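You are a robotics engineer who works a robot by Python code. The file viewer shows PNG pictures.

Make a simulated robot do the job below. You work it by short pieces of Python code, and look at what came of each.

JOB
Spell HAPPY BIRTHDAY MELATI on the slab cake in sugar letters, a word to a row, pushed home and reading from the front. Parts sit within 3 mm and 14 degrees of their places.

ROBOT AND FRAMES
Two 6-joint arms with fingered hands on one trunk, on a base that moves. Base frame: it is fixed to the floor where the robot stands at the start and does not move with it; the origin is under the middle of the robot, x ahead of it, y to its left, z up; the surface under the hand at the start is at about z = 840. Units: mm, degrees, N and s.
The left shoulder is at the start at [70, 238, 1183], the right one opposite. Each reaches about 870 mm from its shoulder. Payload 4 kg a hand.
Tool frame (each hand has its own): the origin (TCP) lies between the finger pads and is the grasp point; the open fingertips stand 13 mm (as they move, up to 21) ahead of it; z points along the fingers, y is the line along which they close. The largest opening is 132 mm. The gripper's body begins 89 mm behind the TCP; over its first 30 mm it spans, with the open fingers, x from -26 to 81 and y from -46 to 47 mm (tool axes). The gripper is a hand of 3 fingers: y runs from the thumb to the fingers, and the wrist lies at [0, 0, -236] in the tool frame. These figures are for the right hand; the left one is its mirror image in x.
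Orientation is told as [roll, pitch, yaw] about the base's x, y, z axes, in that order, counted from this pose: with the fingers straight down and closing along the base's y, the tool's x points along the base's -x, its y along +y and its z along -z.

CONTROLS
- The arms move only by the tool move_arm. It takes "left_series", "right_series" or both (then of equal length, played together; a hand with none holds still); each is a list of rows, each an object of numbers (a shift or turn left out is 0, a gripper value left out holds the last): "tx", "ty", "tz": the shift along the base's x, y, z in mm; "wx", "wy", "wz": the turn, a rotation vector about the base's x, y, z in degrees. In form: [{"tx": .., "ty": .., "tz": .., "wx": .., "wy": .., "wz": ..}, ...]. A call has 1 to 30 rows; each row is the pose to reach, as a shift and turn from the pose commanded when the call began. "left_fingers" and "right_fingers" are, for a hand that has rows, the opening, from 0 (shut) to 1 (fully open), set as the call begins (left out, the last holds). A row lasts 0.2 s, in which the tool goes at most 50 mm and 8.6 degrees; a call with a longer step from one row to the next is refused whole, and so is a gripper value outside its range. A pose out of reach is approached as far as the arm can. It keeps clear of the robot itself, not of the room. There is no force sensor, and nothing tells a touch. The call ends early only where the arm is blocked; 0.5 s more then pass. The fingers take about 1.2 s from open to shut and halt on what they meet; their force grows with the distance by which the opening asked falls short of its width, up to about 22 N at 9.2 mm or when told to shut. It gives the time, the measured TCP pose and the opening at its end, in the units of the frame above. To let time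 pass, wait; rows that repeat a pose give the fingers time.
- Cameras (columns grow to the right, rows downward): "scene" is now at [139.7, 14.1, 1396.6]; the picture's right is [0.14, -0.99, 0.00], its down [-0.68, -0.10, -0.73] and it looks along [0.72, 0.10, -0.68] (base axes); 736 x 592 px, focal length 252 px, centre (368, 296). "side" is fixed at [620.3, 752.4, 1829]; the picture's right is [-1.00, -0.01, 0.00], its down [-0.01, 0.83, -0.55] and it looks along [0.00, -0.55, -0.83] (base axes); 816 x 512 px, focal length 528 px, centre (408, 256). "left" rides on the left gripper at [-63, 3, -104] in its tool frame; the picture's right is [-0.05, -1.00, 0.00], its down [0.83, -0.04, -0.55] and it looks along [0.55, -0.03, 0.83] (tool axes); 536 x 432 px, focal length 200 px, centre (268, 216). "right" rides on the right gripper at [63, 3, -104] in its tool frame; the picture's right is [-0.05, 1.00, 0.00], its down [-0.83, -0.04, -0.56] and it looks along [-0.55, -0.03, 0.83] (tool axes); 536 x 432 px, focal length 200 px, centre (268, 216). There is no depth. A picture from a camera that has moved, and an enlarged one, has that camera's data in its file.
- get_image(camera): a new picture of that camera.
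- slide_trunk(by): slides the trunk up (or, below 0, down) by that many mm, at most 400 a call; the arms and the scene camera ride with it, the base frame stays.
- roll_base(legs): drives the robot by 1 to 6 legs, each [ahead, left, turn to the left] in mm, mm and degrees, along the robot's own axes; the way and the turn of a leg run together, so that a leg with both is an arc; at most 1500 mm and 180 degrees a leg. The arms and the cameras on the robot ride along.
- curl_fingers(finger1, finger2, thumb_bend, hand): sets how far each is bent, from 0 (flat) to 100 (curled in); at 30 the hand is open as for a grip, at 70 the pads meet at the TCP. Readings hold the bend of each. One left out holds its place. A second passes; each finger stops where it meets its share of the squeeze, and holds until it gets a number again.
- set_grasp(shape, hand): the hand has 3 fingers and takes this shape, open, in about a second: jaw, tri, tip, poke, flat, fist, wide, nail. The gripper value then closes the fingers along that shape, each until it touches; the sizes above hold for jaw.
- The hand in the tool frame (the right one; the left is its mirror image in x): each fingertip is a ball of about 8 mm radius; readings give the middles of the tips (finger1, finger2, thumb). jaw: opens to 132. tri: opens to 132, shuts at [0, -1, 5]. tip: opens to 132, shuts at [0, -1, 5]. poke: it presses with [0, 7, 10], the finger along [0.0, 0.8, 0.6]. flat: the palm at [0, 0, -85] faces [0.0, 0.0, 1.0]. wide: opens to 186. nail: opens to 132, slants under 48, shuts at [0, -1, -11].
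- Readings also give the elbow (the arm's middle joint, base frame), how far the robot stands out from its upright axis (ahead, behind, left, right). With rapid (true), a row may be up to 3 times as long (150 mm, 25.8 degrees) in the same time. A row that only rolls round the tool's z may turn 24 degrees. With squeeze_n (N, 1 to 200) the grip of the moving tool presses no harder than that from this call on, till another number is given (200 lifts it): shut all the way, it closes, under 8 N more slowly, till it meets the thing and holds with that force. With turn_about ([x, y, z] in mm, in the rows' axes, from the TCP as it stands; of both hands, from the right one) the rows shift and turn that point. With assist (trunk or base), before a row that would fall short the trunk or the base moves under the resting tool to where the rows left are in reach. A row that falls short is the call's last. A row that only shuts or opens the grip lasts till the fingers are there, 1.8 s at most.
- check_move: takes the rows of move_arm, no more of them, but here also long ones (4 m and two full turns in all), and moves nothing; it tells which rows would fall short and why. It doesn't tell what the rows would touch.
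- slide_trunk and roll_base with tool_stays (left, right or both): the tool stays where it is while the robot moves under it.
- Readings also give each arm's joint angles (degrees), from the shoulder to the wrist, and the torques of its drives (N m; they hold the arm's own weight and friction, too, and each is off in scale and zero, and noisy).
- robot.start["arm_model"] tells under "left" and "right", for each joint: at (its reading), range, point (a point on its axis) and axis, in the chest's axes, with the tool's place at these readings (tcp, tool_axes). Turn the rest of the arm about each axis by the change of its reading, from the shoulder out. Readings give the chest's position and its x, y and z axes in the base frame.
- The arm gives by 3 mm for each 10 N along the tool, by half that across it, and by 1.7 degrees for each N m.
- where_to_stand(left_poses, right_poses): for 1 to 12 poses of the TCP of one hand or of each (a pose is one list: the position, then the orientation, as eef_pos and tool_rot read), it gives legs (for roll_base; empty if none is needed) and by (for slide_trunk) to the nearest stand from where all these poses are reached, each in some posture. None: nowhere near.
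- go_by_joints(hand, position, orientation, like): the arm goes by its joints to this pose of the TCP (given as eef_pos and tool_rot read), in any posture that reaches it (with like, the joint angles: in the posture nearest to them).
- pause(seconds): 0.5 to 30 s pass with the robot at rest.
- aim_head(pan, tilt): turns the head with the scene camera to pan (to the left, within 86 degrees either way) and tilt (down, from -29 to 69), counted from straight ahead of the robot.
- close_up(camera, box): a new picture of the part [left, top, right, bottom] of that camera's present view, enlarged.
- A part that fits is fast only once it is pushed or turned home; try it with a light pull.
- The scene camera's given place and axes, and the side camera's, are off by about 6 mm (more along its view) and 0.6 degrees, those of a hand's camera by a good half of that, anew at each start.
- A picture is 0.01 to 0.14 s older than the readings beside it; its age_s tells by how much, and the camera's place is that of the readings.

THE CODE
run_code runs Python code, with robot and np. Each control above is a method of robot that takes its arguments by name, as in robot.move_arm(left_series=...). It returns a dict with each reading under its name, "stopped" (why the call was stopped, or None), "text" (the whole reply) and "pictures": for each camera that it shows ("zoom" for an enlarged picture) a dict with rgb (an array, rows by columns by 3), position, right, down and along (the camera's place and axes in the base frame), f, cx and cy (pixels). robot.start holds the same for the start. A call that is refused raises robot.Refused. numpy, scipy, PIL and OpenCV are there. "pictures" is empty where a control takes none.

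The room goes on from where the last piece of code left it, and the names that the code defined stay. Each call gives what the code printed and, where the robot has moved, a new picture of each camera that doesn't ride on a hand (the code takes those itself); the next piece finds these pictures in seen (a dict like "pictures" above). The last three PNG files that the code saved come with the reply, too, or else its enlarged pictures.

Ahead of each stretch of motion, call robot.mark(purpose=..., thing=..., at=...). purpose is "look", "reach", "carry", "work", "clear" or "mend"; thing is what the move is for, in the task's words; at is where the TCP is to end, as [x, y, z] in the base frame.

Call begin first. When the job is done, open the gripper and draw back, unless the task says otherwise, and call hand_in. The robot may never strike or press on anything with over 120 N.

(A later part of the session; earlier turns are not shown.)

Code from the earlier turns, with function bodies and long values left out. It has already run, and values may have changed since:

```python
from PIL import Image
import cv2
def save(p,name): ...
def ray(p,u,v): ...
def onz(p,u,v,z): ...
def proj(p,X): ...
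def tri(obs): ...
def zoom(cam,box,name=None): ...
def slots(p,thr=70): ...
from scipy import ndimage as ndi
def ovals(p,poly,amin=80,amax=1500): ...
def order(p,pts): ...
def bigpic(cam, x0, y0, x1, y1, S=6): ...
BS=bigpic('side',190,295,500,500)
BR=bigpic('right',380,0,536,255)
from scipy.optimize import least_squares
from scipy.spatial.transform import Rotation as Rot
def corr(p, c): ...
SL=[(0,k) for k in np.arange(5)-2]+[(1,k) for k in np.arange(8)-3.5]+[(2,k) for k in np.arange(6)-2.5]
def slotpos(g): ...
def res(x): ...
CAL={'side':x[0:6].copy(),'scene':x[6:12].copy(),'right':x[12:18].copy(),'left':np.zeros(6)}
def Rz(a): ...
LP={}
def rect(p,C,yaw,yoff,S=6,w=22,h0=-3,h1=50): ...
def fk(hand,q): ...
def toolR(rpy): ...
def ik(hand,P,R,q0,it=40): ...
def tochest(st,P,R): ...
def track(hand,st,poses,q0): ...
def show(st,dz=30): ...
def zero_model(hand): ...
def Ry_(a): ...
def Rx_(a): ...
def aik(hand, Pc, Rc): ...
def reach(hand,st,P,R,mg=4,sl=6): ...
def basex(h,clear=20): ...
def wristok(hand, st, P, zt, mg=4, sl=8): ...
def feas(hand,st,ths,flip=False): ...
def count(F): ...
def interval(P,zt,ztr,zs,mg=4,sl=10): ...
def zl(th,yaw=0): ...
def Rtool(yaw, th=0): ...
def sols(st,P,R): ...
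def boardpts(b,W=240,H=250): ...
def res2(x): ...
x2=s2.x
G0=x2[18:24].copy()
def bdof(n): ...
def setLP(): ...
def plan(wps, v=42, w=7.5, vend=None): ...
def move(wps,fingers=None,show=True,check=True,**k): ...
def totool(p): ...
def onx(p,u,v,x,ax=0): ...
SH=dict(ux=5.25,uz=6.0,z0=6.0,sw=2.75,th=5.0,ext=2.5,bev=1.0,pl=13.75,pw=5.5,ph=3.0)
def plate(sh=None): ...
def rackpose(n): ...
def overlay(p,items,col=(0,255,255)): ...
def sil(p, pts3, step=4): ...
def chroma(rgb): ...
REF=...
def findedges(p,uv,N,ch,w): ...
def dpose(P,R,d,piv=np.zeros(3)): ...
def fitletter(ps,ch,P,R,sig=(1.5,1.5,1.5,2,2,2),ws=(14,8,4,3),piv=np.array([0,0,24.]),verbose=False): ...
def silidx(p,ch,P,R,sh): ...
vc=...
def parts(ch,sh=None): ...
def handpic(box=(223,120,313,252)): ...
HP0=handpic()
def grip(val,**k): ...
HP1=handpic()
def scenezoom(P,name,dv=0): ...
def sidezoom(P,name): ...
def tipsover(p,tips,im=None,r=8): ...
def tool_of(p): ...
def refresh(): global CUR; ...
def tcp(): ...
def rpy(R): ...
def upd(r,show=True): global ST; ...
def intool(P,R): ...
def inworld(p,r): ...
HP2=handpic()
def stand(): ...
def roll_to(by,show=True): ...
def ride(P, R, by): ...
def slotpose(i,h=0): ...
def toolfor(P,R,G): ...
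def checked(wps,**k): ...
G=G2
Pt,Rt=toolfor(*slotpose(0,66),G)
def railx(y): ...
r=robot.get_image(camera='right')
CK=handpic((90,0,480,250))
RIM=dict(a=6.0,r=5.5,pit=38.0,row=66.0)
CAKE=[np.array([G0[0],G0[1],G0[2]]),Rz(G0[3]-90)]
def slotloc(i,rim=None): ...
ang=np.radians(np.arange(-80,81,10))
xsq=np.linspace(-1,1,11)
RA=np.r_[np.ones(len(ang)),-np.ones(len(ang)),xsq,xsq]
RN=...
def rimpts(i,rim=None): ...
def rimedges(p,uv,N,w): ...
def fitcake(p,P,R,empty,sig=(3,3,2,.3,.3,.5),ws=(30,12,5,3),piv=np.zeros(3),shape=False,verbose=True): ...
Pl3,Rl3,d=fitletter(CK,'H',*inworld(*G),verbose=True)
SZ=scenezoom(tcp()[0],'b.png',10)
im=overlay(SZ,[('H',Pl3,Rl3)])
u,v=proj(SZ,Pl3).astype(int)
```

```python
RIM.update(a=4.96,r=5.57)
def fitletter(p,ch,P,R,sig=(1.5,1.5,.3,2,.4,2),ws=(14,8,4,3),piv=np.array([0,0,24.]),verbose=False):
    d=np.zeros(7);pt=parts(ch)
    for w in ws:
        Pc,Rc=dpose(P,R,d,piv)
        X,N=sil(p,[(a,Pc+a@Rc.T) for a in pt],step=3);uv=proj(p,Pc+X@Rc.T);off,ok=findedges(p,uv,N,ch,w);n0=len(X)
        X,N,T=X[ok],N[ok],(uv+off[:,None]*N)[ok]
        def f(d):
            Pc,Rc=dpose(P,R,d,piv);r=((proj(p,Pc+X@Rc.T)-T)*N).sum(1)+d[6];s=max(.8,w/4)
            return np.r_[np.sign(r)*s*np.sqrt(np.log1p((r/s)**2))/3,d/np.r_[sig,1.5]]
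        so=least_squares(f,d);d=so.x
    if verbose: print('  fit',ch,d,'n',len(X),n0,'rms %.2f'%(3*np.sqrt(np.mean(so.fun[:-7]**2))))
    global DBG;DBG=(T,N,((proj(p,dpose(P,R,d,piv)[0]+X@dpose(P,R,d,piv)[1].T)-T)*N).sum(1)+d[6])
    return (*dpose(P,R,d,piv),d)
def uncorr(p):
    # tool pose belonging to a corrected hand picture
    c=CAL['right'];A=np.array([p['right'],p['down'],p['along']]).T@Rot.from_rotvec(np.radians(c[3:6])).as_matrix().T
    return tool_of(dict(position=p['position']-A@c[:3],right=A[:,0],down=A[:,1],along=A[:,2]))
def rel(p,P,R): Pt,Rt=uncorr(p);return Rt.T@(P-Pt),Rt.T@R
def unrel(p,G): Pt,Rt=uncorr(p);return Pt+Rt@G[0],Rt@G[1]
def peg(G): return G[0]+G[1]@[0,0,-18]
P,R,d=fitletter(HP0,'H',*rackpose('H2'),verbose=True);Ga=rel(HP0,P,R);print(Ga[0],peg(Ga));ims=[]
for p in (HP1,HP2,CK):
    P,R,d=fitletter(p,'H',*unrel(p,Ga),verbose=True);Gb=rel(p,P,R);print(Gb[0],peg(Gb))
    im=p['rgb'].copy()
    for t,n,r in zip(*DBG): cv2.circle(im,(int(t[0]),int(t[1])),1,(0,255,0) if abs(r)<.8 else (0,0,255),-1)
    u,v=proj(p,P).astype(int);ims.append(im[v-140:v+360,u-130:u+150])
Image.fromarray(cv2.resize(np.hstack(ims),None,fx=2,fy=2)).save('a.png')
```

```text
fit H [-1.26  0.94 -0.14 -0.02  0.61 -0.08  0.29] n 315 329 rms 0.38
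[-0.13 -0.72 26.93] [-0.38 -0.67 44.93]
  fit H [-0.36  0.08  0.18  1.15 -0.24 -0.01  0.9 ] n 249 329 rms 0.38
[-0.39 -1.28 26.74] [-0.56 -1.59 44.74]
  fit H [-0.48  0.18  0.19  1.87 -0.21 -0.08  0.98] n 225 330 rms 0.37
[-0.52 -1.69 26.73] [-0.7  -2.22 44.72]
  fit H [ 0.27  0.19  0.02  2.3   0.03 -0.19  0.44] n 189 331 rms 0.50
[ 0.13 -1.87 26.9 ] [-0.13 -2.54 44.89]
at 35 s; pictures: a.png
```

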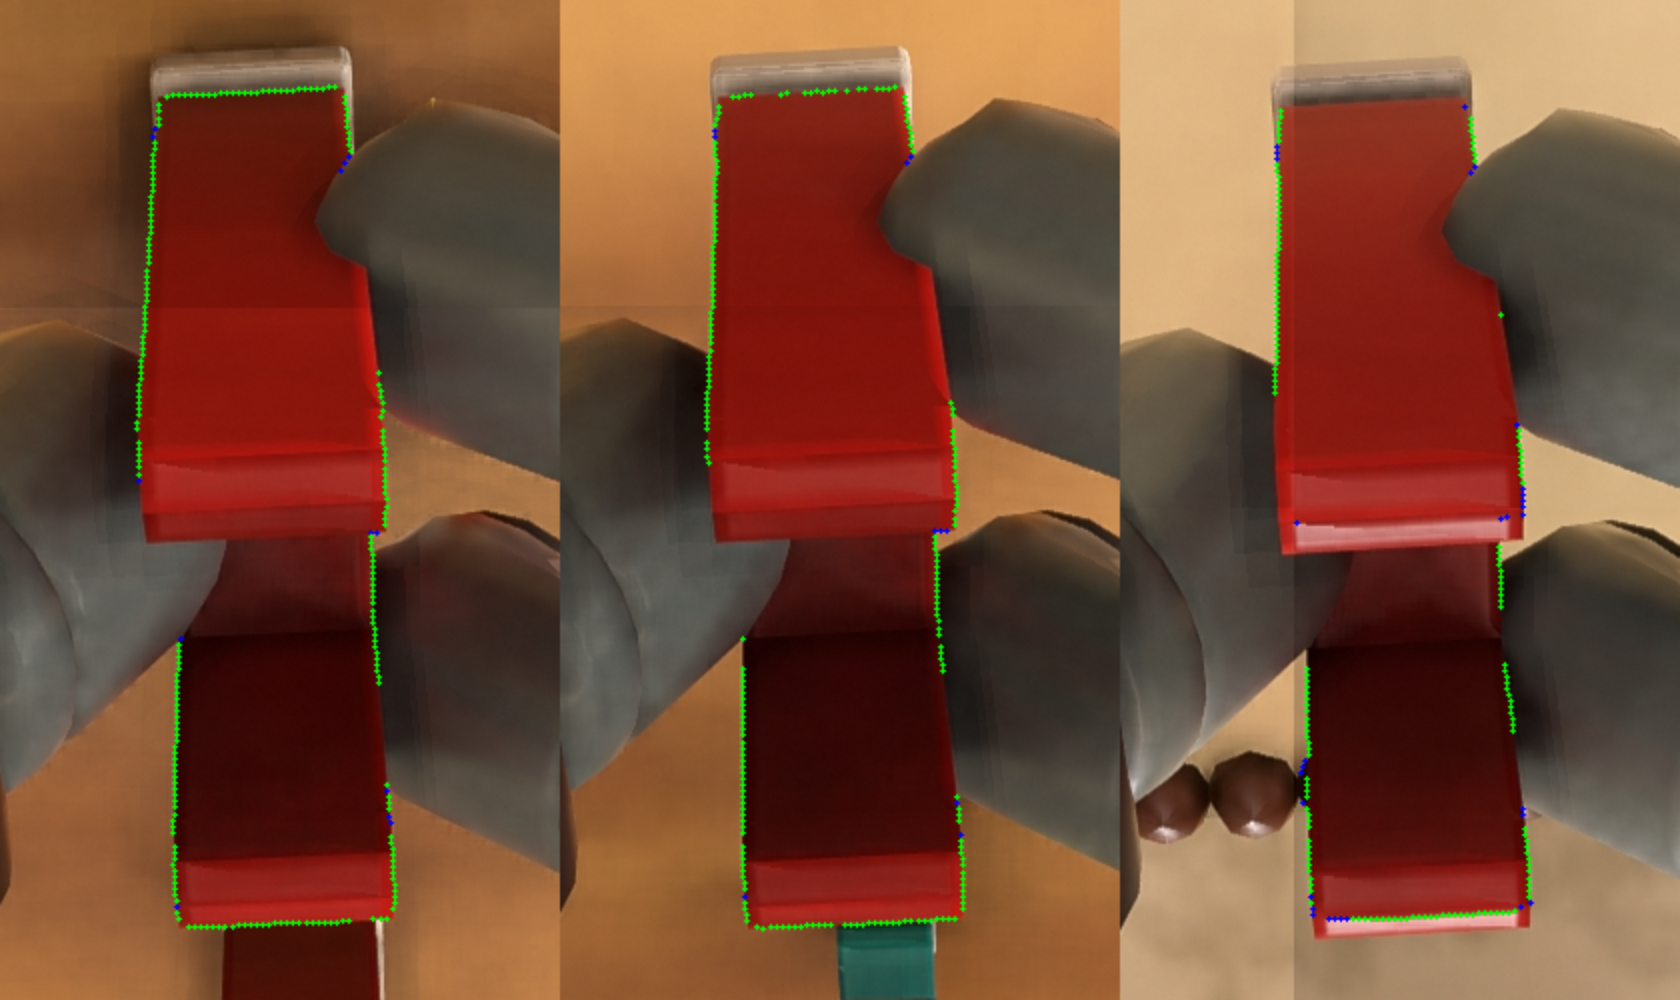

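```python
def findedges(p,uv,N,ch,w):
    ts=np.arange(-w-6,w+6.01,.5);S=uv[:,None,:]+ts[None,:,None]*N[:,None,:]-0.5
    pr=cv2.remap(p['rgb'],S[...,0].astype(np.float32),S[...,1].astype(np.float32),cv2.INTER_LINEAR).astype(float)
    if ch=='plate': d=(pr.max(-1)-pr.min(-1))/(pr.max(-1)+10);lim=0.33;mn=0.05
    else: d=np.linalg.norm(chroma(pr)-chroma(np.array(REF[ch],float)),axis=-1);lim=0.2;mn=0.035
    ds=ndi.gaussian_filter1d(d,1.5,axis=1);g=np.zeros_like(d);g[:,4:-4]=ds[:,8:]-ds[:,:-8]
    inner=np.roll(ds,8,1);sc=g*np.exp(-.5*(ts/(w*.9))**2)*(inner<lim);sc[:,:12]=0;sc[:,-12:]=0
    k=sc.argmax(1);off=np.zeros(len(uv));ok=sc.max(1)>mn
    for i in np.where(ok)[0]:
        if ch=='plate': off[i]=ts[k[i]];continue
        a=pr[i,k[i]-8:k[i]-5].mean(0);b=pr[i,k[i]+6:k[i]+9].mean(0);seg=pr[i,k[i]-6:k[i]+7]
        al=np.clip((seg-a)@(b-a)/((b-a)@(b-a)+1e-6),0,1);off[i]=ts[k[i]+6]+.25-al.sum()*.5
    inb=(uv[:,0]>w+7)&(uv[:,1]>w+7)&(uv[:,0]<p['rgb'].shape[1]-w-7)&(uv[:,1]<p['rgb'].shape[0]-w-7)
    return off,ok&inb
def fitletter(p,ch,P,R,sig=(1.5,1.5,.3,2,.4,2),ws=(14,8,4,3),piv=np.array([0,0,24.]),verbose=False,far=False):
    d=np.zeros(7);pt=parts(ch)
    for w in ws:
        Pc,Rc=dpose(P,R,d,piv)
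        X,N=sil(p,[(a,Pc+a@Rc.T) for a in pt],step=3)
        if not far: X,N=X[N[:,1]<.7],N[N[:,1]<.7]
        uv=proj(p,Pc+X@Rc.T);off,ok=findedges(p,uv,N,ch,w);n0=len(X)
        X,N,T=X[ok],N[ok],(uv+off[:,None]*N)[ok];B=np.ones(len(X))
        Xp,Np=sil(p,[(a,Pc+a@Rc.T) for a in pt+[plate()]],step=2);kp=(Xp[:,2]<3.05)&(abs(Xp[:,0])>SH['pl']-.01)&(Np[:,1]<-.7)&(abs(Xp[:,1])<4.3);Xp,Np=Xp[kp],Np[kp];npl=0
        if len(Xp):
            uv=proj(p,Pc+Xp@Rc.T);off,ok=findedges(p,uv,Np,'plate',w);npl=ok.sum()
            X,N,T,B=np.r_[X,Xp[ok]],np.r_[N,Np[ok]],np.r_[T,(uv+off[:,None]*Np)[ok]],np.r_[B,np.zeros(npl)]
        def rr(d):
            Pc,Rc=dpose(P,R,d,piv);return ((proj(p,Pc+X@Rc.T)-T)*N).sum(1)+d[6]*B
        def f(d):
            r=rr(d);s=max(.8,w/4);return np.r_[np.sign(r)*s*np.sqrt(np.log1p((r/s)**2))/3,d/np.r_[sig,1.5]]
        so=least_squares(f,d);d=so.x
    r=rr(d);near=(N[:,1]<-.7)&(B>0)
    if verbose: print('  fit',ch,d,'n',len(X)-npl,n0,'rms %.2f'%(3*np.sqrt(np.mean(so.fun[:-7]**2))),'plate',npl,np.round(np.median(r[B==0]),1) if npl else None,'near',near.sum(),np.round(np.median(r[near]),1) if near.any() else None)
    global DBG;DBG=(T,N,r)
    return (*dpose(P,R,d,piv),d)
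def dbgcrop(p,P):
    im=p['rgb'].copy()
    for t,n,r in zip(*DBG): cv2.circle(im,(int(t[0]),int(t[1])),1,(0,255,0) if abs(r)<1 else (0,0,255),-1)
    u,v=proj(p,P).astype(int);im=np.pad(im,((600,600),(600,600),(0,0)));return im[v+600-150:v+600+370,u+600-140:u+600+160]
P,R,d=fitletter(HP0,'H',*rackpose('H2'),verbose=True);Ga=rel(HP0,P,R);print(Ga[0],peg(Ga))
for p in (HP1,HP2,CK):
    P,R,d=fitletter(p,'H',*unrel(p,Ga),verbose=True);Gb=rel(p,P,R);print(Gb[0],peg(Gb))
G=Gb
Pc,Rc,z=fitcake(CK,*CAKE,range(19),piv=slotloc(0))
print('slot',Pc+Rc@slotloc(0))
def slotat(C,i,h=0): return C[0]+C[1]@(slotloc(i)+[0,0,h]),C[1]
Pt,Rt=toolfor(*slotat((Pc,Rc),0,26),G);print(Pt,rpy(Rt),checked([(Pt,Rt),(Pt-[0,0,30],Rt)]))
```

```text
fit H [-2.    0.99  0.02  0.03  0.2  -0.07  0.96] n 288 293 rms 0.60 plate 39 0.2 near 28 -4.7
[-0.7  -0.79 26.77] [-0.82 -0.76 44.77]
  fit H [-0.13  0.06  0.03  1.11  0.08 -0.04  1.25] n 263 292 rms 0.61 plate 39 0.4 near 28 -3.9
[-0.86 -1.31 26.74] [-1.01 -1.62 44.74]
  fit H [-0.2   0.14  0.02  1.81  0.1  -0.1   1.26] n 264 293 rms 0.60 plate 39 0.3 near 28 -3.6
[-0.94 -1.69 26.73] [-1.09 -2.22 44.73]
  fit H [-0.28  0.14  0.03  2.18  0.08 -0.16  1.3 ] n 250 293 rms 0.59 plate 39 -0.1 near 19 -4.1
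[-1.01 -1.85 26.72] [-1.16 -2.49 44.71]
  cake [-3.14  0.33  0.41 -0.18 -0.18 -0.04] sd [0.02 0.02 0.1  0.04 0.05 0.01] [(0, 56), (1, 56), (2, 56), (6, 56), (7, 56), (8, 56), (9, 30), (13, 56), (14, 56), (15, 56), (16, 24)] rms 0.29
slot [891.51 -29.42 909.58]
[890.81 -30.07 962.36] [ 2.25  0.63 90.87] True
at 35 s; pictures: scene, side
```

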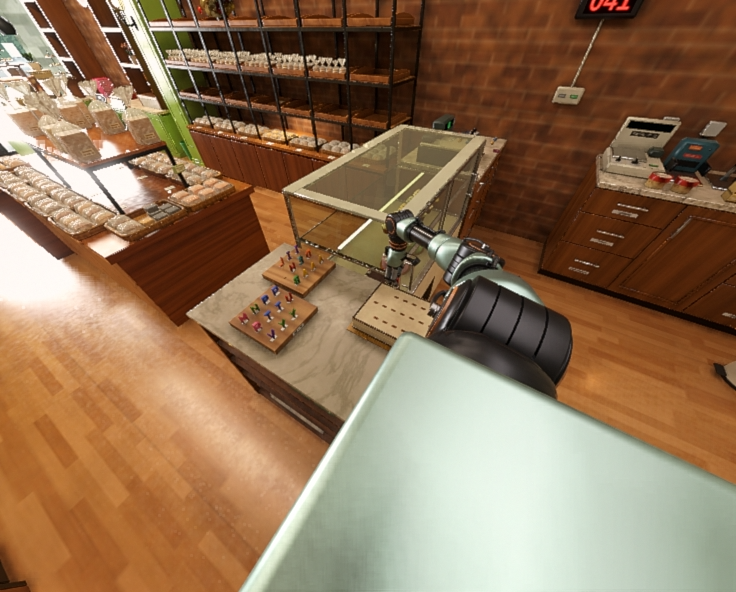

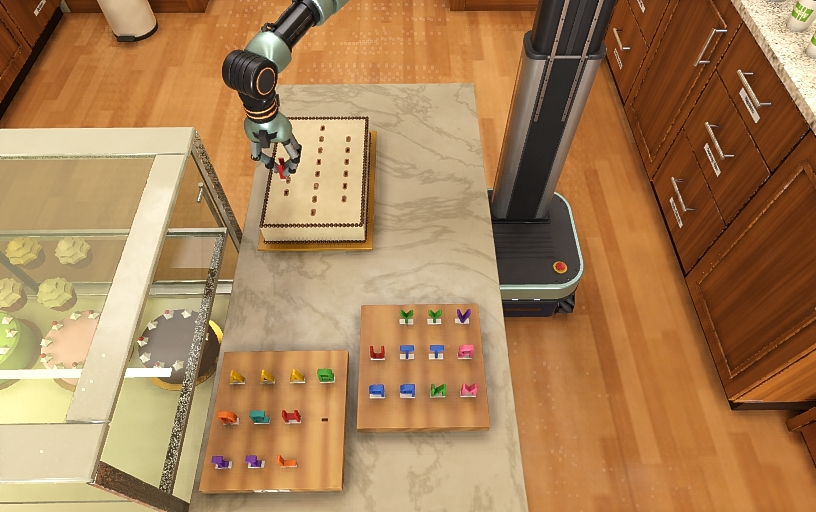

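```python
SH['pl']=13.4
CAKE0=[CAKE[0].copy(),CAKE[1].copy()]
P,R,d=fitletter(CK,'H',*unrel(CK,Ga),verbose=True);G=rel(CK,P,R)
C=(Pc,Rc)
Pt,Rt=toolfor(*slotat(C,0,26),G)
move([(Pt+[0,0,12],Rt),(Pt,Rt)],v=18)
def align(p,ch,i,C,G,empty,verbose=True):
    Pc,Rc,z=fitcake(p,*C,empty,sig=(2,2,1,.2,.2,.3),piv=slotloc(i),verbose=verbose)
    P,R,d=fitletter(p,ch,*unrel(p,G),verbose=verbose);G=rel(p,P,R)
    S=Pc+Rc@slotloc(i);e=Rc.T@(P+R@[0,0,-18]-S);a=np.degrees(Rot.from_matrix(Rc.T@R).as_rotvec())
    print('  peg tip in slot frame',e,'plate',Rc.T@(P-S),'tilt',a)
    return (Pc,Rc),G,e,a,(P,R)
CK2=handpic((130,0,450,250))
C,G,e,a,PR=align(CK2,'H',0,C,G,range(19))
Image.fromarray(dbgcrop(CK2,PR[0])).save('a.png')
SZ=scenezoom(tcp()[0],None,10);u,v=proj(SZ,PR[0]).astype(int)
Image.fromarray(cv2.resize(SZ['rgb'][v-80:v+60,u-70:u+70],None,fx=5,fy=5,interpolation=cv2.INTER_CUBIC)).save('b.png')
DZ=sidezoom(tcp()[0]-[0,0,40],None);u,v=proj(DZ,PR[0]).astype(int)
Image.fromarray(cv2.resize(DZ['rgb'][v-80:v+60,u-70:u+70],None,fx=5,fy=5,interpolation=cv2.INTER_CUBIC)).save('c.png')
```

```text
fit H [ 0.09  0.14  0.01  2.17  0.05 -0.18  1.16] n 261 292 rms 0.53 plate 39 0.5 near 28 -1.5
t 36.0 None P [891.4  -29.63 962.61] [ 2.08  0.5  90.95] read- [-0.2   0.93 -1.61] w 5.1 base [198.9, -399.6, 90.8] q [  10.   58.    0.   47.   60.  -78. -126.]
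  cake [ 2.9   0.9   1.21  0.06 -0.01  0.03] sd [0.02 0.02 0.1  0.05 0.06 0.02] [(0, 23), (1, 56), (2, 56), (6, 34), (7, 56), (8, 56), (9, 23), (13, 56), (14, 47)] rms 0.38
  fit H [0.02 0.01 0.02 0.07 0.04 0.03 1.07] n 263 292 rms 0.51 plate 39 0.4 near 28 -1.4
  peg tip in slot frame [-3.07 -0.11  7.04] plate [-3.02 -0.16 25.04] tilt [0.16 0.16 0.05]
at 36 s; pictures: scene, side, a.png, b.png, c.png
```

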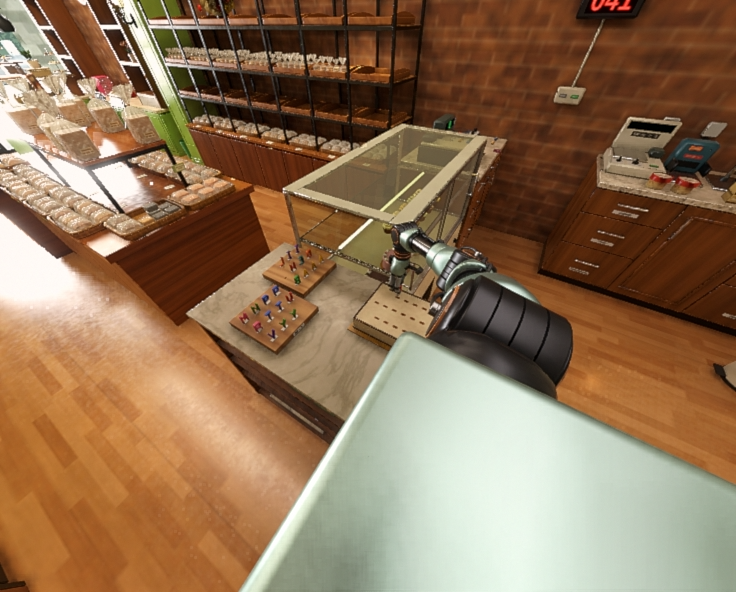

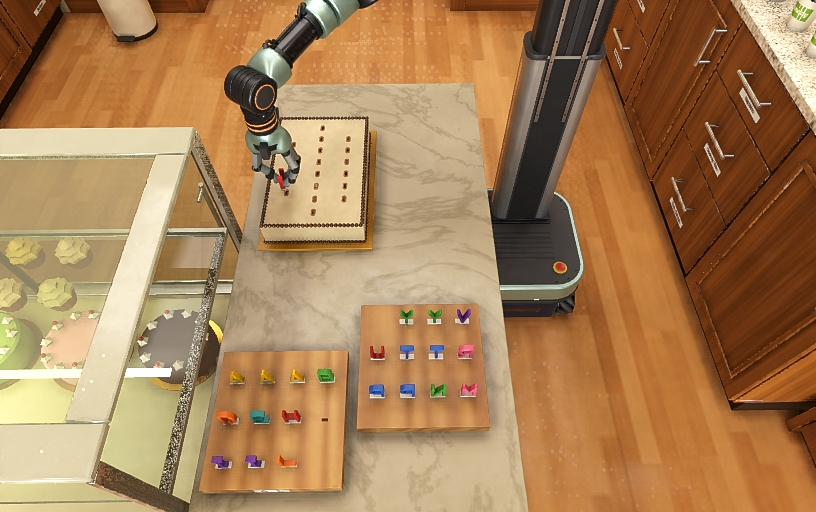

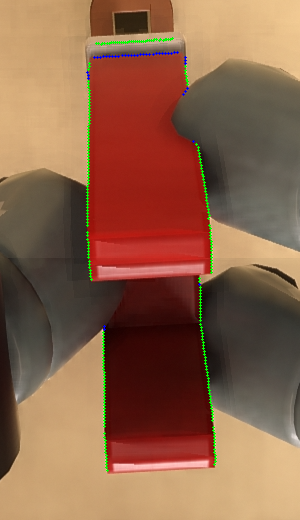

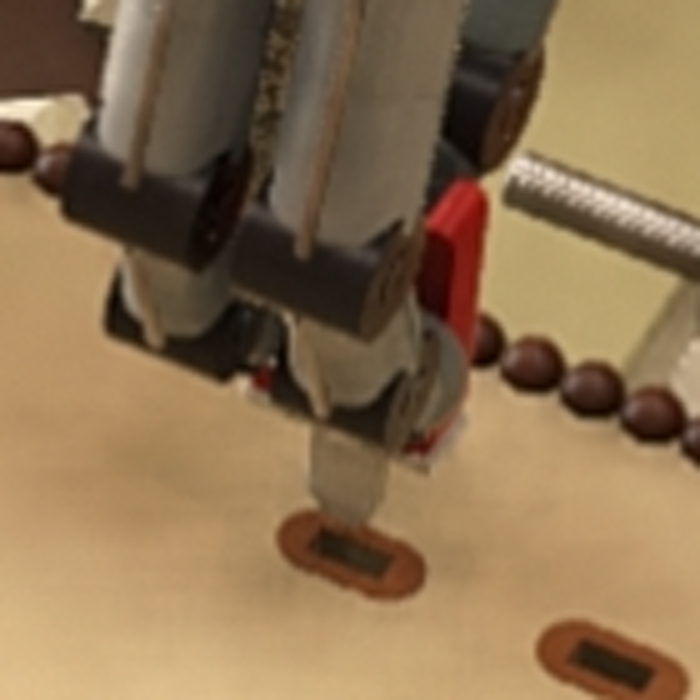

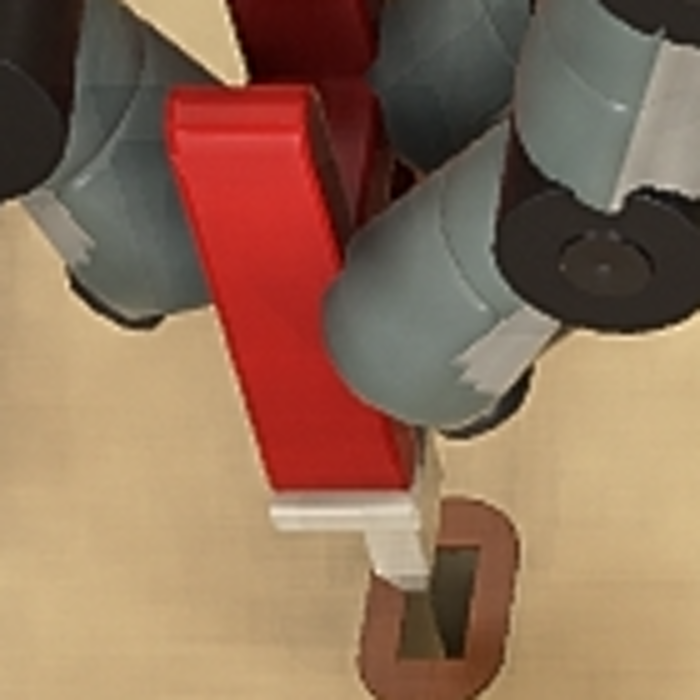

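```python
Pt,Rt=toolfor(*slotat(C,0,22),G)
move([(Pt,Rt)],v=10)
CK3=handpic((130,0,450,250))
C,G,e,a,PR=align(CK3,'H',0,C,G,range(19))
def looks(P):
    SZ=scenezoom(P+[0,0,25],None,10);u,v=proj(SZ,P).astype(int);a=np.pad(SZ['rgb'],((200,200),(200,200),(0,0)))[v+200-90:v+200+50,u+200-70:u+200+70]
    DZ=sidezoom(P+[0,0,10],None);u,v=proj(DZ,P).astype(int);b=np.pad(DZ['rgb'],((200,200),(200,200),(0,0)))[v+200-90:v+200+50,u+200-70:u+200+70]
    return cv2.resize(np.hstack([a,b]),None,fx=4,fy=4,interpolation=cv2.INTER_CUBIC)
Image.fromarray(looks(PR[0])).save('b.png')
import os;print(sorted(os.listdir('.'))[-12:],len(os.listdir('.')))
print(ST['right_joint torques'])
```

```text
t 37.7 None P [890.8  -31.63 958.59] [ 2.59  0.72 90.83] read- [0.   2.63 0.91] w 5.1 base [196.6, -395.6, 91.0] q [  11.   57.    0.   46.   60.  -79. -127.]
  cake [-0.3  -0.32 -1.51 -0.02  0.09 -0.12] sd [0.02 0.02 0.1  0.05 0.06 0.01] [(0, 21), (1, 56), (2, 56), (6, 29), (7, 56), (8, 56), (9, 27), (13, 56), (14, 50)] rms 0.39
  fit H [ 0.02 -0.    0.02  0.01  0.04 -0.    1.05] n 261 291 rms 0.50 plate 39 0.3 near 28 -1.5
  peg tip in slot frame [-0.63 -0.81  4.53] plate [-0.67 -0.71 22.53] tilt [-0.32 -0.1   0.05]
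['.link', '.mark', '.new', '.shown', 'a.png', 'b.png', 'c.png', 'l0.png', 'now.json', 'pics', 'printed.txt', 'r0.png'] 12
[4.7, 17.27, 2.54, 1.54, 0.34, 0.28, 0.34]
at 38 s; pictures: scene, side, b.png
```

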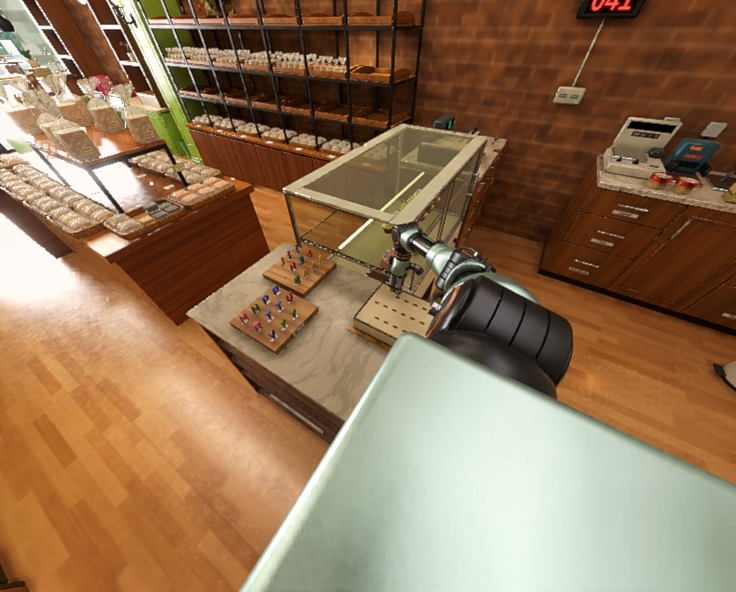

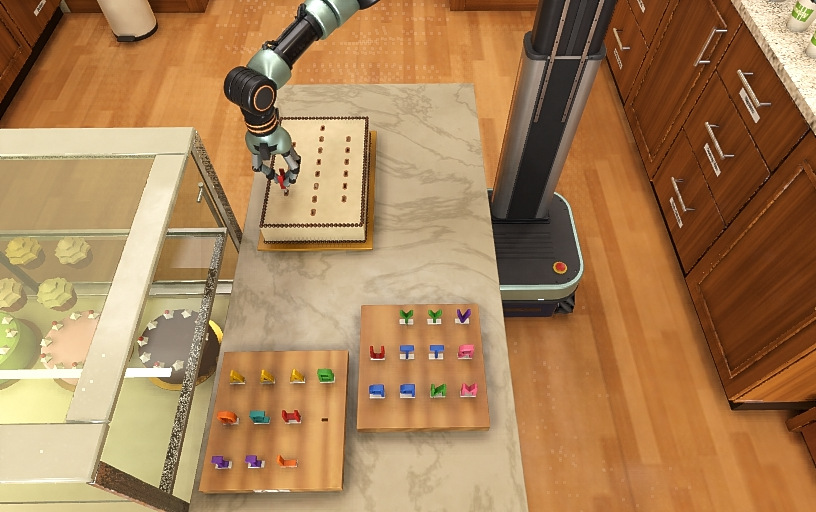

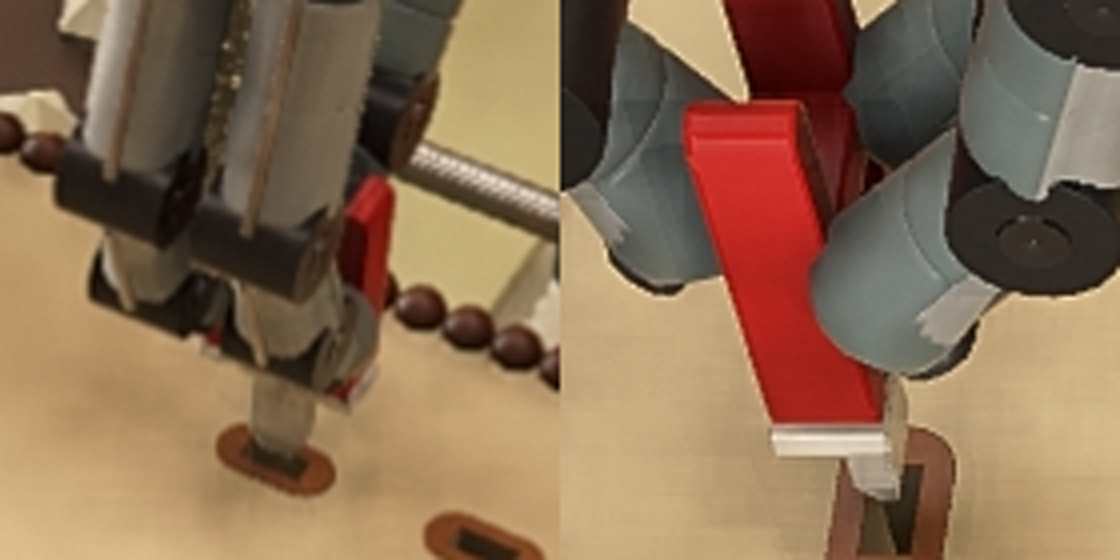

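```python
def rows_to(poses):
    P0,R0_=tcp();rows=[]
    for P,R in poses:
        rv=np.degrees(Rot.from_matrix(R@R0_.T).as_rotvec());rows.append(dict(zip(['tx','ty','tz','wx','wy','wz'],[round(float(a),2) for a in np.r_[P-P0,rv]])))
    return rows
robot.mark(purpose='work',thing='letter H',at=[891,-32,936])
upd(robot.move_arm(right_series=rows_to([toolfor(*slotat(C,0,h),G) for h in (21,17,12,7,3,0,-1)])))
print(ST['right_joint torques'],ST['right_fingertips'])
CK4=handpic((130,0,450,250))
C4,G4,e,a,PR=align(CK4,'H',0,C,G,range(1,19))
Image.fromarray(dbgcrop(CK4,PR[0])).save('a.png')
Image.fromarray(looks(PR[0])).save('b.png')
```

```text
t 39.5 None P [891.59 -31.64 935.27] [ 2.26  0.45 90.84] read- [-0.19  0.94  1.83] w 5.1 base [196.6, -395.6, 91.0] q [  14.   54.    0.   40.   56.  -76. -130.]
[5.58, 15.75, 2.15, 0.88, -0.01, 0.05, 0.25] [[12.7, 10.0, 5.3], [-11.5, 10.4, 4.6], [-0.4, -11.1, 4.4]]
  cake [-0.93  0.58  0.61 -0.01 -0.   -0.01] sd [0.02 0.02 0.11 0.06 0.06 0.02] [(1, 56), (2, 56), (6, 20), (7, 56), (8, 56), (9, 17), (13, 41)] rms 0.45
  fit H [-0.43  0.08  0.04 -0.2   0.14 -0.18  1.29] n 238 291 rms 0.44 plate 38 0.0 near 11 -1.0
  peg tip in slot frame [ -0.46  -0.34 -19.36] plate [-0.37 -0.28 -1.36] tilt [-0.17  0.3  -0.12]
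at 40 s; pictures: scene, side, a.png, b.png
```

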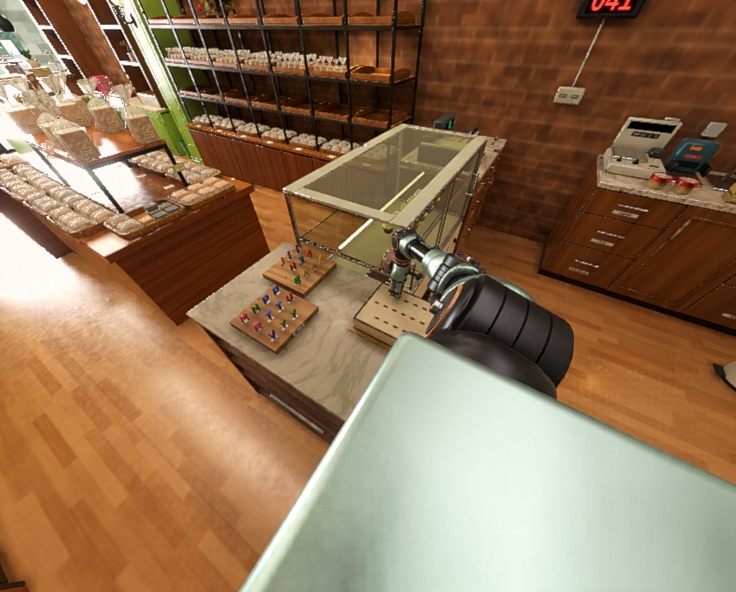

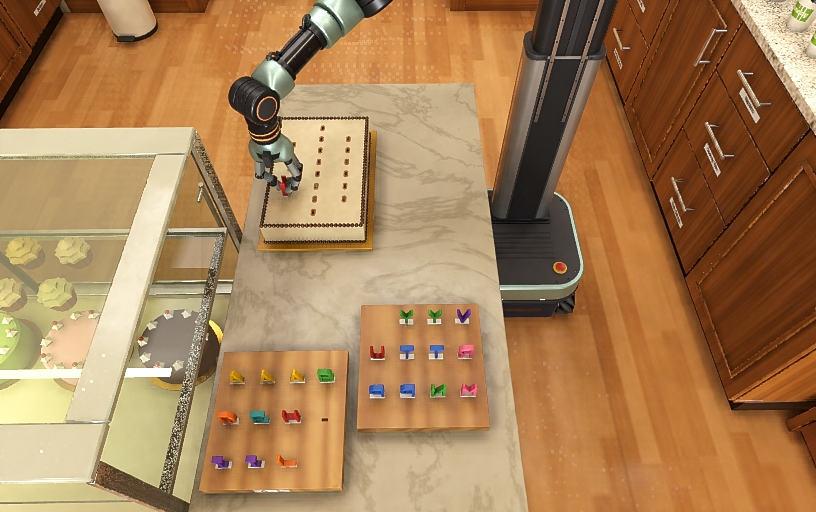

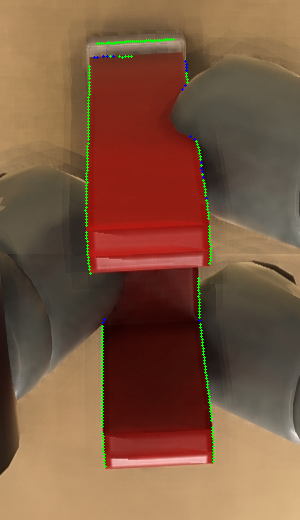

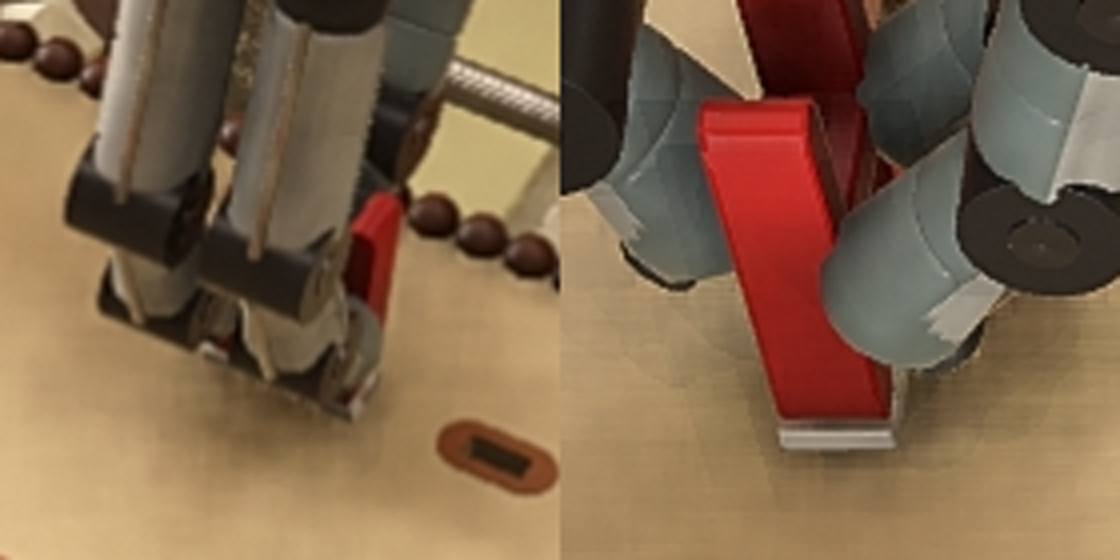

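```python
upd(robot.move_arm(right_series=[{'tz':-3}]))
print(ST['right_joint torques'],ST['right_fingertips'])
CK5=handpic((130,0,450,250))
C5,G5,e,a,PR=align(CK5,'H',0,C4,G4,range(1,19))
Image.fromarray(dbgcrop(CK5,PR[0])).save('a.png')
Image.fromarray(looks(PR[0])).save('b.png')
```

```text
t 40.3 None P [890.76 -30.77 934.81] [ 2.    0.41 90.93] read- [0.34 0.17 1.79] w 5.1 base [196.6, -395.6, 91.0] q [  14.   54.    0.   40.   56.  -76. -130.]
[3.66, 14.16, 2.06, 0.23, 0.21, -0.24, 0.22] [[12.7, 10.0, 5.3], [-11.5, 10.4, 4.6], [-0.4, -11.1, 4.4]]
  cake [-0.79 -0.48 -0.01  0.07 -0.    0.1 ] sd [0.02 0.02 0.11 0.06 0.06 0.02] [(1, 56), (2, 56), (6, 19), (7, 56), (8, 56), (9, 16), (13, 39)] rms 0.45
  fit H [0.01 0.05 0.03 0.2  0.08 0.14 1.29] n 255 290 rms 0.49 plate 38 0.5 near 23 -1.2
  peg tip in slot frame [ -0.64  -0.32 -19.78] plate [-0.51 -0.38 -1.78] tilt [0.21 0.42 0.01]
at 40 s; pictures: scene, side, a.png, b.png
```

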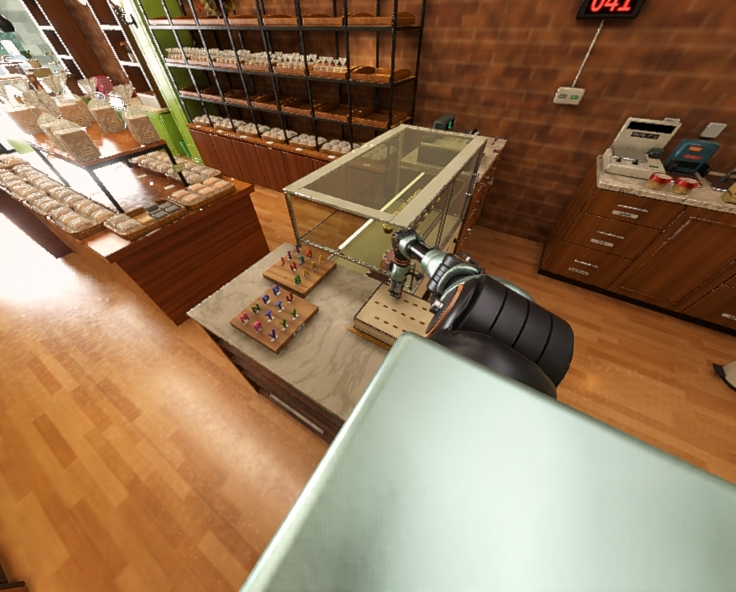

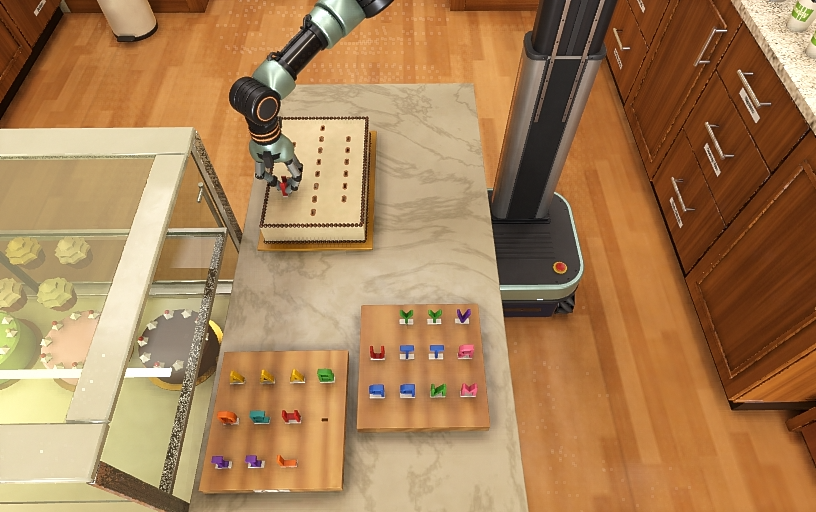

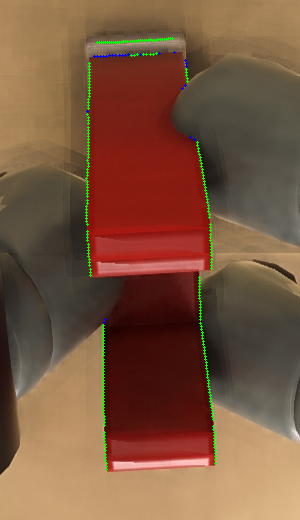

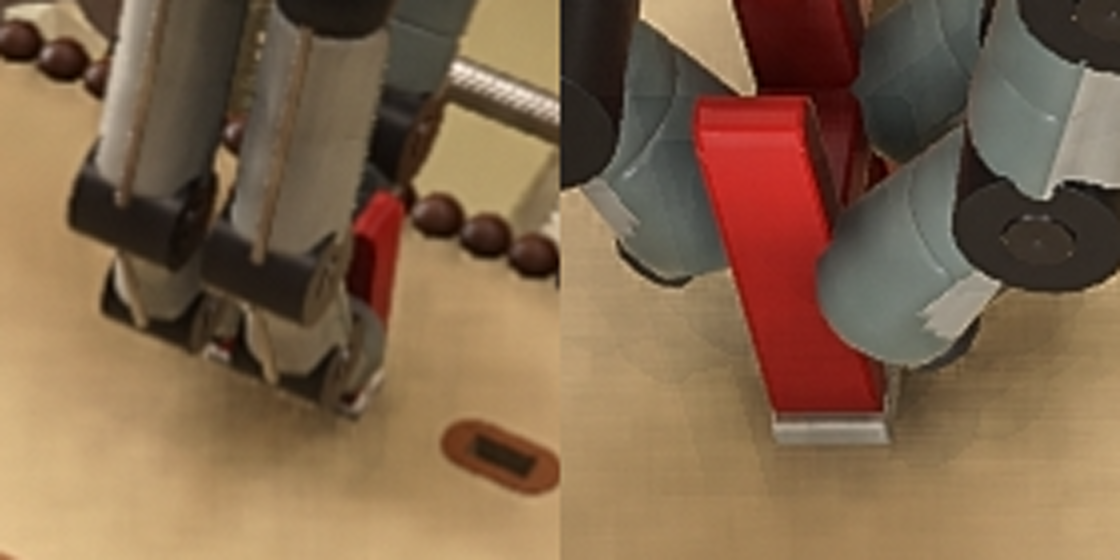

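```python
upd(robot.move_arm(right_series=[{'tz':2.5},{'tz':4.5}]))
print(ST['right_joint torques'],ST['right_fingertips'])
CK6=handpic((130,0,450,250))
C6,G6,e,a,PR=align(CK6,'H',0,C5,G5,range(1,19))
Image.fromarray(looks(PR[0])).save('b.png')
```

```text
t 41.0 None P [891.42 -32.05 937.3 ] [ 2.16  0.51 90.79] read- [-1.82  0.65 -1.1 ] w 5.1 base [196.6, -395.7, 90.9] q [  13.   55.    0.   42.   57.  -76. -130.]
[4.96, 16.87, 2.67, 1.38, 0.18, -0.07, 0.23] [[12.7, 10.0, 5.3], [-11.5, 10.4, 4.6], [-0.4, -11.1, 4.4]]
  cake [ 0.81  0.68  1.38  0.01 -0.02 -0.12] sd [0.02 0.02 0.11 0.06 0.06 0.02] [(1, 56), (2, 56), (6, 20), (7, 56), (8, 56), (9, 18), (13, 44)] rms 0.44
  fit H [-0.14 -0.02  0.02  0.01  0.17 -0.08  1.35] n 222 290 rms 0.50 plate 38 0.0 near 0 None
  peg tip in slot frame [ -0.35  -0.5  -18.64] plate [-0.19 -0.52 -0.64] tilt [ 0.06  0.51 -0.09]
at 41 s; pictures: scene, side, b.png
```

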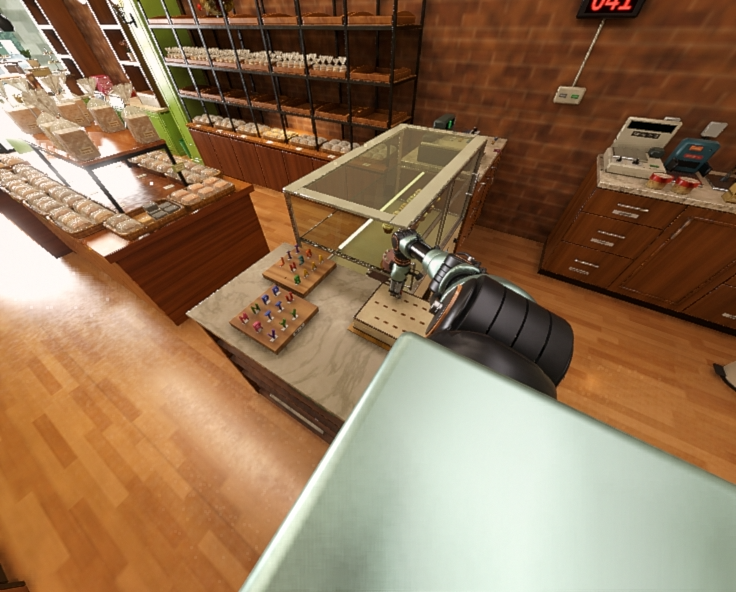

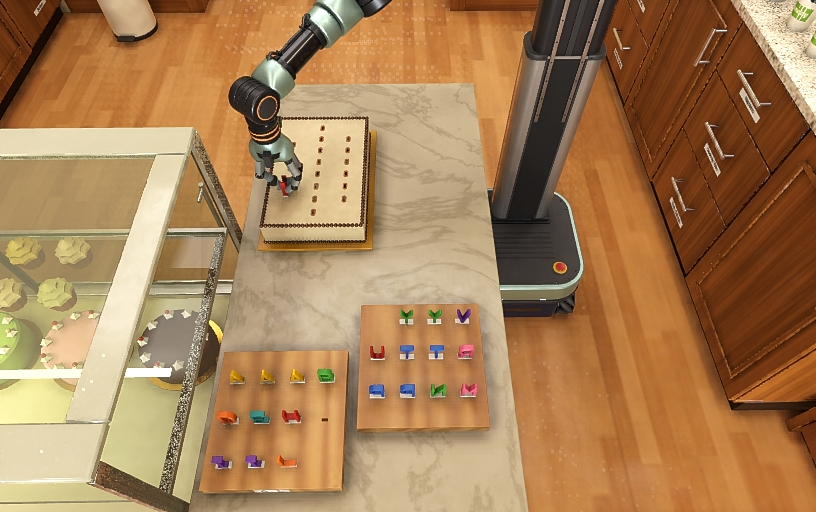

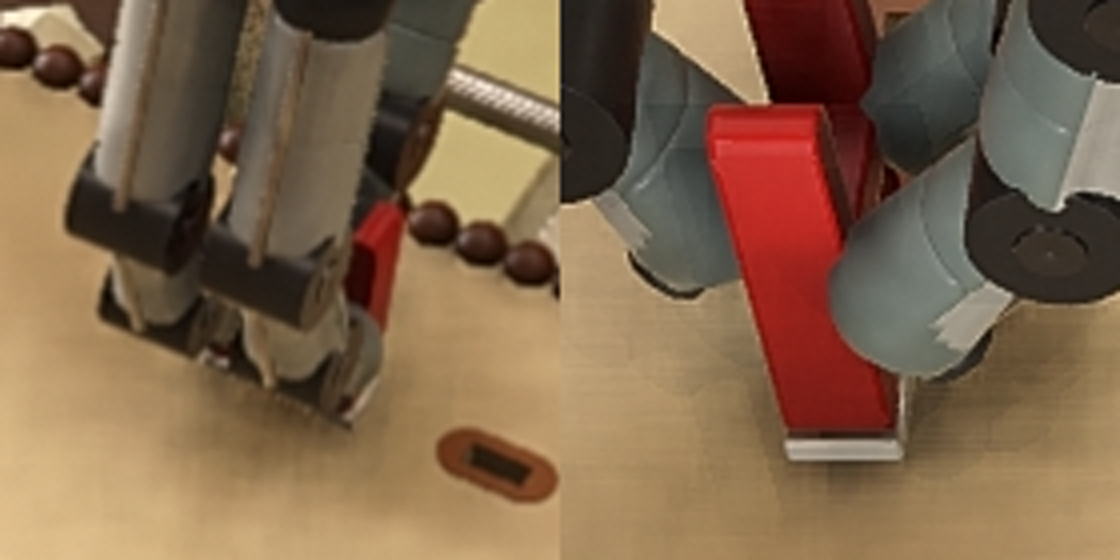

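```python
def incake(p,C):
    # picture with its camera expressed in the cake's frame
    q=dict(p);q['position']=C[1].T@(p['position']-C[0])
    for k in('right','down','along'): q[k]=C[1].T@p[k]
    return q
def fitmulti(ps,ch,P,R,sig=(2,2,3,2,2,2),ws=(8,4,3),piv=np.array([0,0,24.]),verbose=True):
    d=np.zeros(6+len(ps));pt=parts(ch)
    for w in ws:
        Pc,Rc=dpose(P,R,d,piv);obs=[]
        for p in ps:
            X,N=sil(p,[(a,Pc+a@Rc.T) for a in pt],step=2);uv=proj(p,Pc+X@Rc.T);off,ok=findedges(p,uv,N,ch,w);obs.append((X[ok],N[ok],(uv+off[:,None]*N)[ok]))
        def f(d):
            Pc,Rc=dpose(P,R,d,piv);r=np.concatenate([((proj(p,Pc+X@Rc.T)-T)*N).sum(1)+d[6+j] for j,(p,(X,N,T)) in enumerate(zip(ps,obs))]);s=max(.8,w/4)
            return np.r_[np.sign(r)*s*np.sqrt(np.log1p((r/s)**2))/3,d/np.r_[sig,[1.]*len(ps)]]
        so=least_squares(f,d);d=so.x
    if verbose: print('  multi',ch,d,'sd',np.sqrt(np.diag(np.linalg.inv(so.jac.T@so.jac)))[:6],[len(o[0]) for o in obs])
    return dpose(P,R,d,piv)
SC=corr(bigpic('side',245,110,380,235),CAL['side'])
Ps,Rs,z=fitcake(SC,*CAKE0,range(1,19),sig=(2,2,2,.2,.2,.3),ws=(8,4,3))
sc_=incake(SC,(Ps,Rs));hc_=incake(CK6,C6)
P,R=fitmulti([sc_,hc_],'H',C6[1].T@(PR[0]-C6[0]),C6[1].T@PR[1]);print(P-slotloc(0))
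im=overlay(sc_,[('H',P,R)]);u,v=proj(sc_,P).astype(int)
Image.fromarray(cv2.resize(np.hstack([SC['rgb'][v-130:v+50,u-70:u+70],im[v-130:v+50,u-70:u+70]]),None,fx=5,fy=5,interpolation=cv2.INTER_CUBIC)).save('a.png')
# the same letter as it sat on its board, for reference
P,R=fitmulti([corr(corr(BS,CAL['side']),vc[3]),corr(corr(BR,CAL['right']+x2[33:39]),vc[0])],'H',*rackpose('H2'));print(P-LP['H2'])
```

```text
cake [-1.07 -0.25  1.22 -0.08 -0.05 -0.01] sd [0.55 0.11 0.58 0.07 0.05 0.02] [(2, 11), (4, 30), (5, 56), (6, 56), (7, 56), (8, 56), (9, 56), (10, 56), (11, 56), (12, 56), (13, 56), (14, 56), (15, 56), (16, 56), (17, 56), (18, 56)] rms 0.21
  multi H [ 1.04  0.01  0.34  0.01  1.6  -0.03  0.18  0.52] sd [0.22 0.03 0.26 0.13 0.67 0.1 ] [109, 343]
[ 0.19 -0.5  -0.3 ]
  multi H [ 0.13  0.15 -0.26 -0.25  0.29  0.06  0.35  0.18] sd [0.07 0.09 0.18 0.54 0.29 0.59] [167, 259]
[-0.   -0.05 -0.26]
at 41 s; pictures: a.png
```

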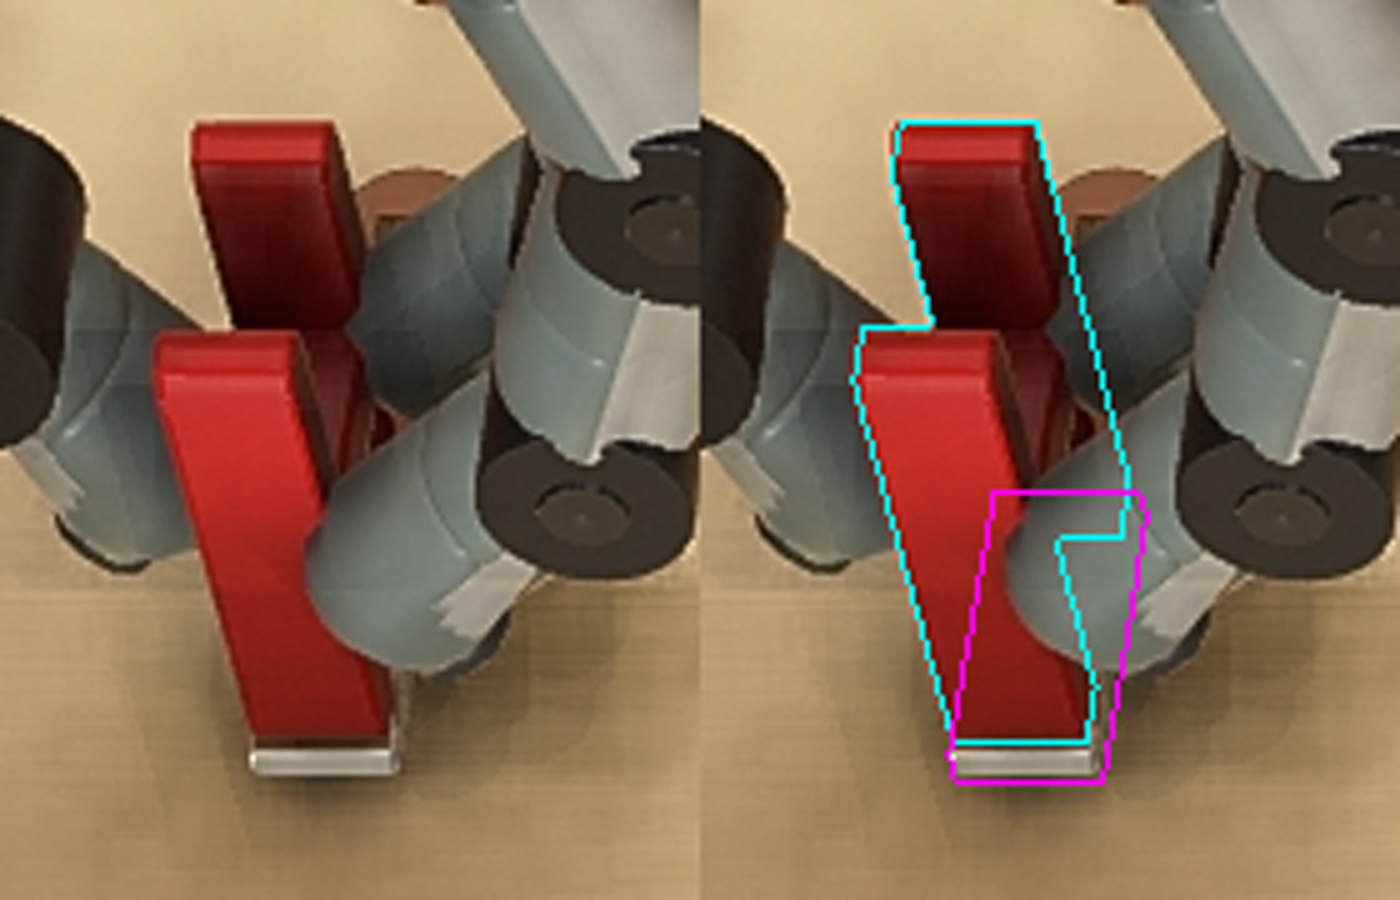

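```python
upd(robot.move_arm(right_series=[{'tz':2.5}]))
print(ST['right_joint torques'],ST['right_fingertips'])
CK7=handpic((130,0,450,250))
C7,G7,e,a,PR=align(CK7,'H',0,C6,G6,range(1,19))
Image.fromarray(looks(PR[0])).save('b.png')
```

```text
t 41.5 None P [890.93 -32.46 940.3 ] [ 2.11  0.52 90.87] read- [ 0.77  1.16 -0.6 ] w 5.1 base [196.6, -395.7, 91.0] q [  13.   55.    0.   42.   57.  -76. -130.]
[4.98, 16.9, 2.25, 0.92, 0.25, -0.04, 0.27] [[12.7, 10.0, 5.3], [-11.5, 10.4, 4.6], [-0.4, -11.1, 4.4]]
  cake [ 0.38 -1.03 -0.32 -0.   -0.03  0.08] sd [0.02 0.02 0.11 0.06 0.06 0.02] [(1, 56), (2, 56), (6, 23), (7, 56), (8, 56), (9, 19), (13, 52)] rms 0.43
  fit H [ 0.18 -0.   -0.01 -0.2   0.2  -0.04  1.24] n 254 289 rms 0.49 plate 38 0.4 near 28 -1.1
  peg tip in slot frame [ -0.28  -0.06 -15.34] plate [-0.05 -0.04  2.66] tilt [-0.08  0.73 -0.12]
at 42 s; pictures: scene, side, b.png
```

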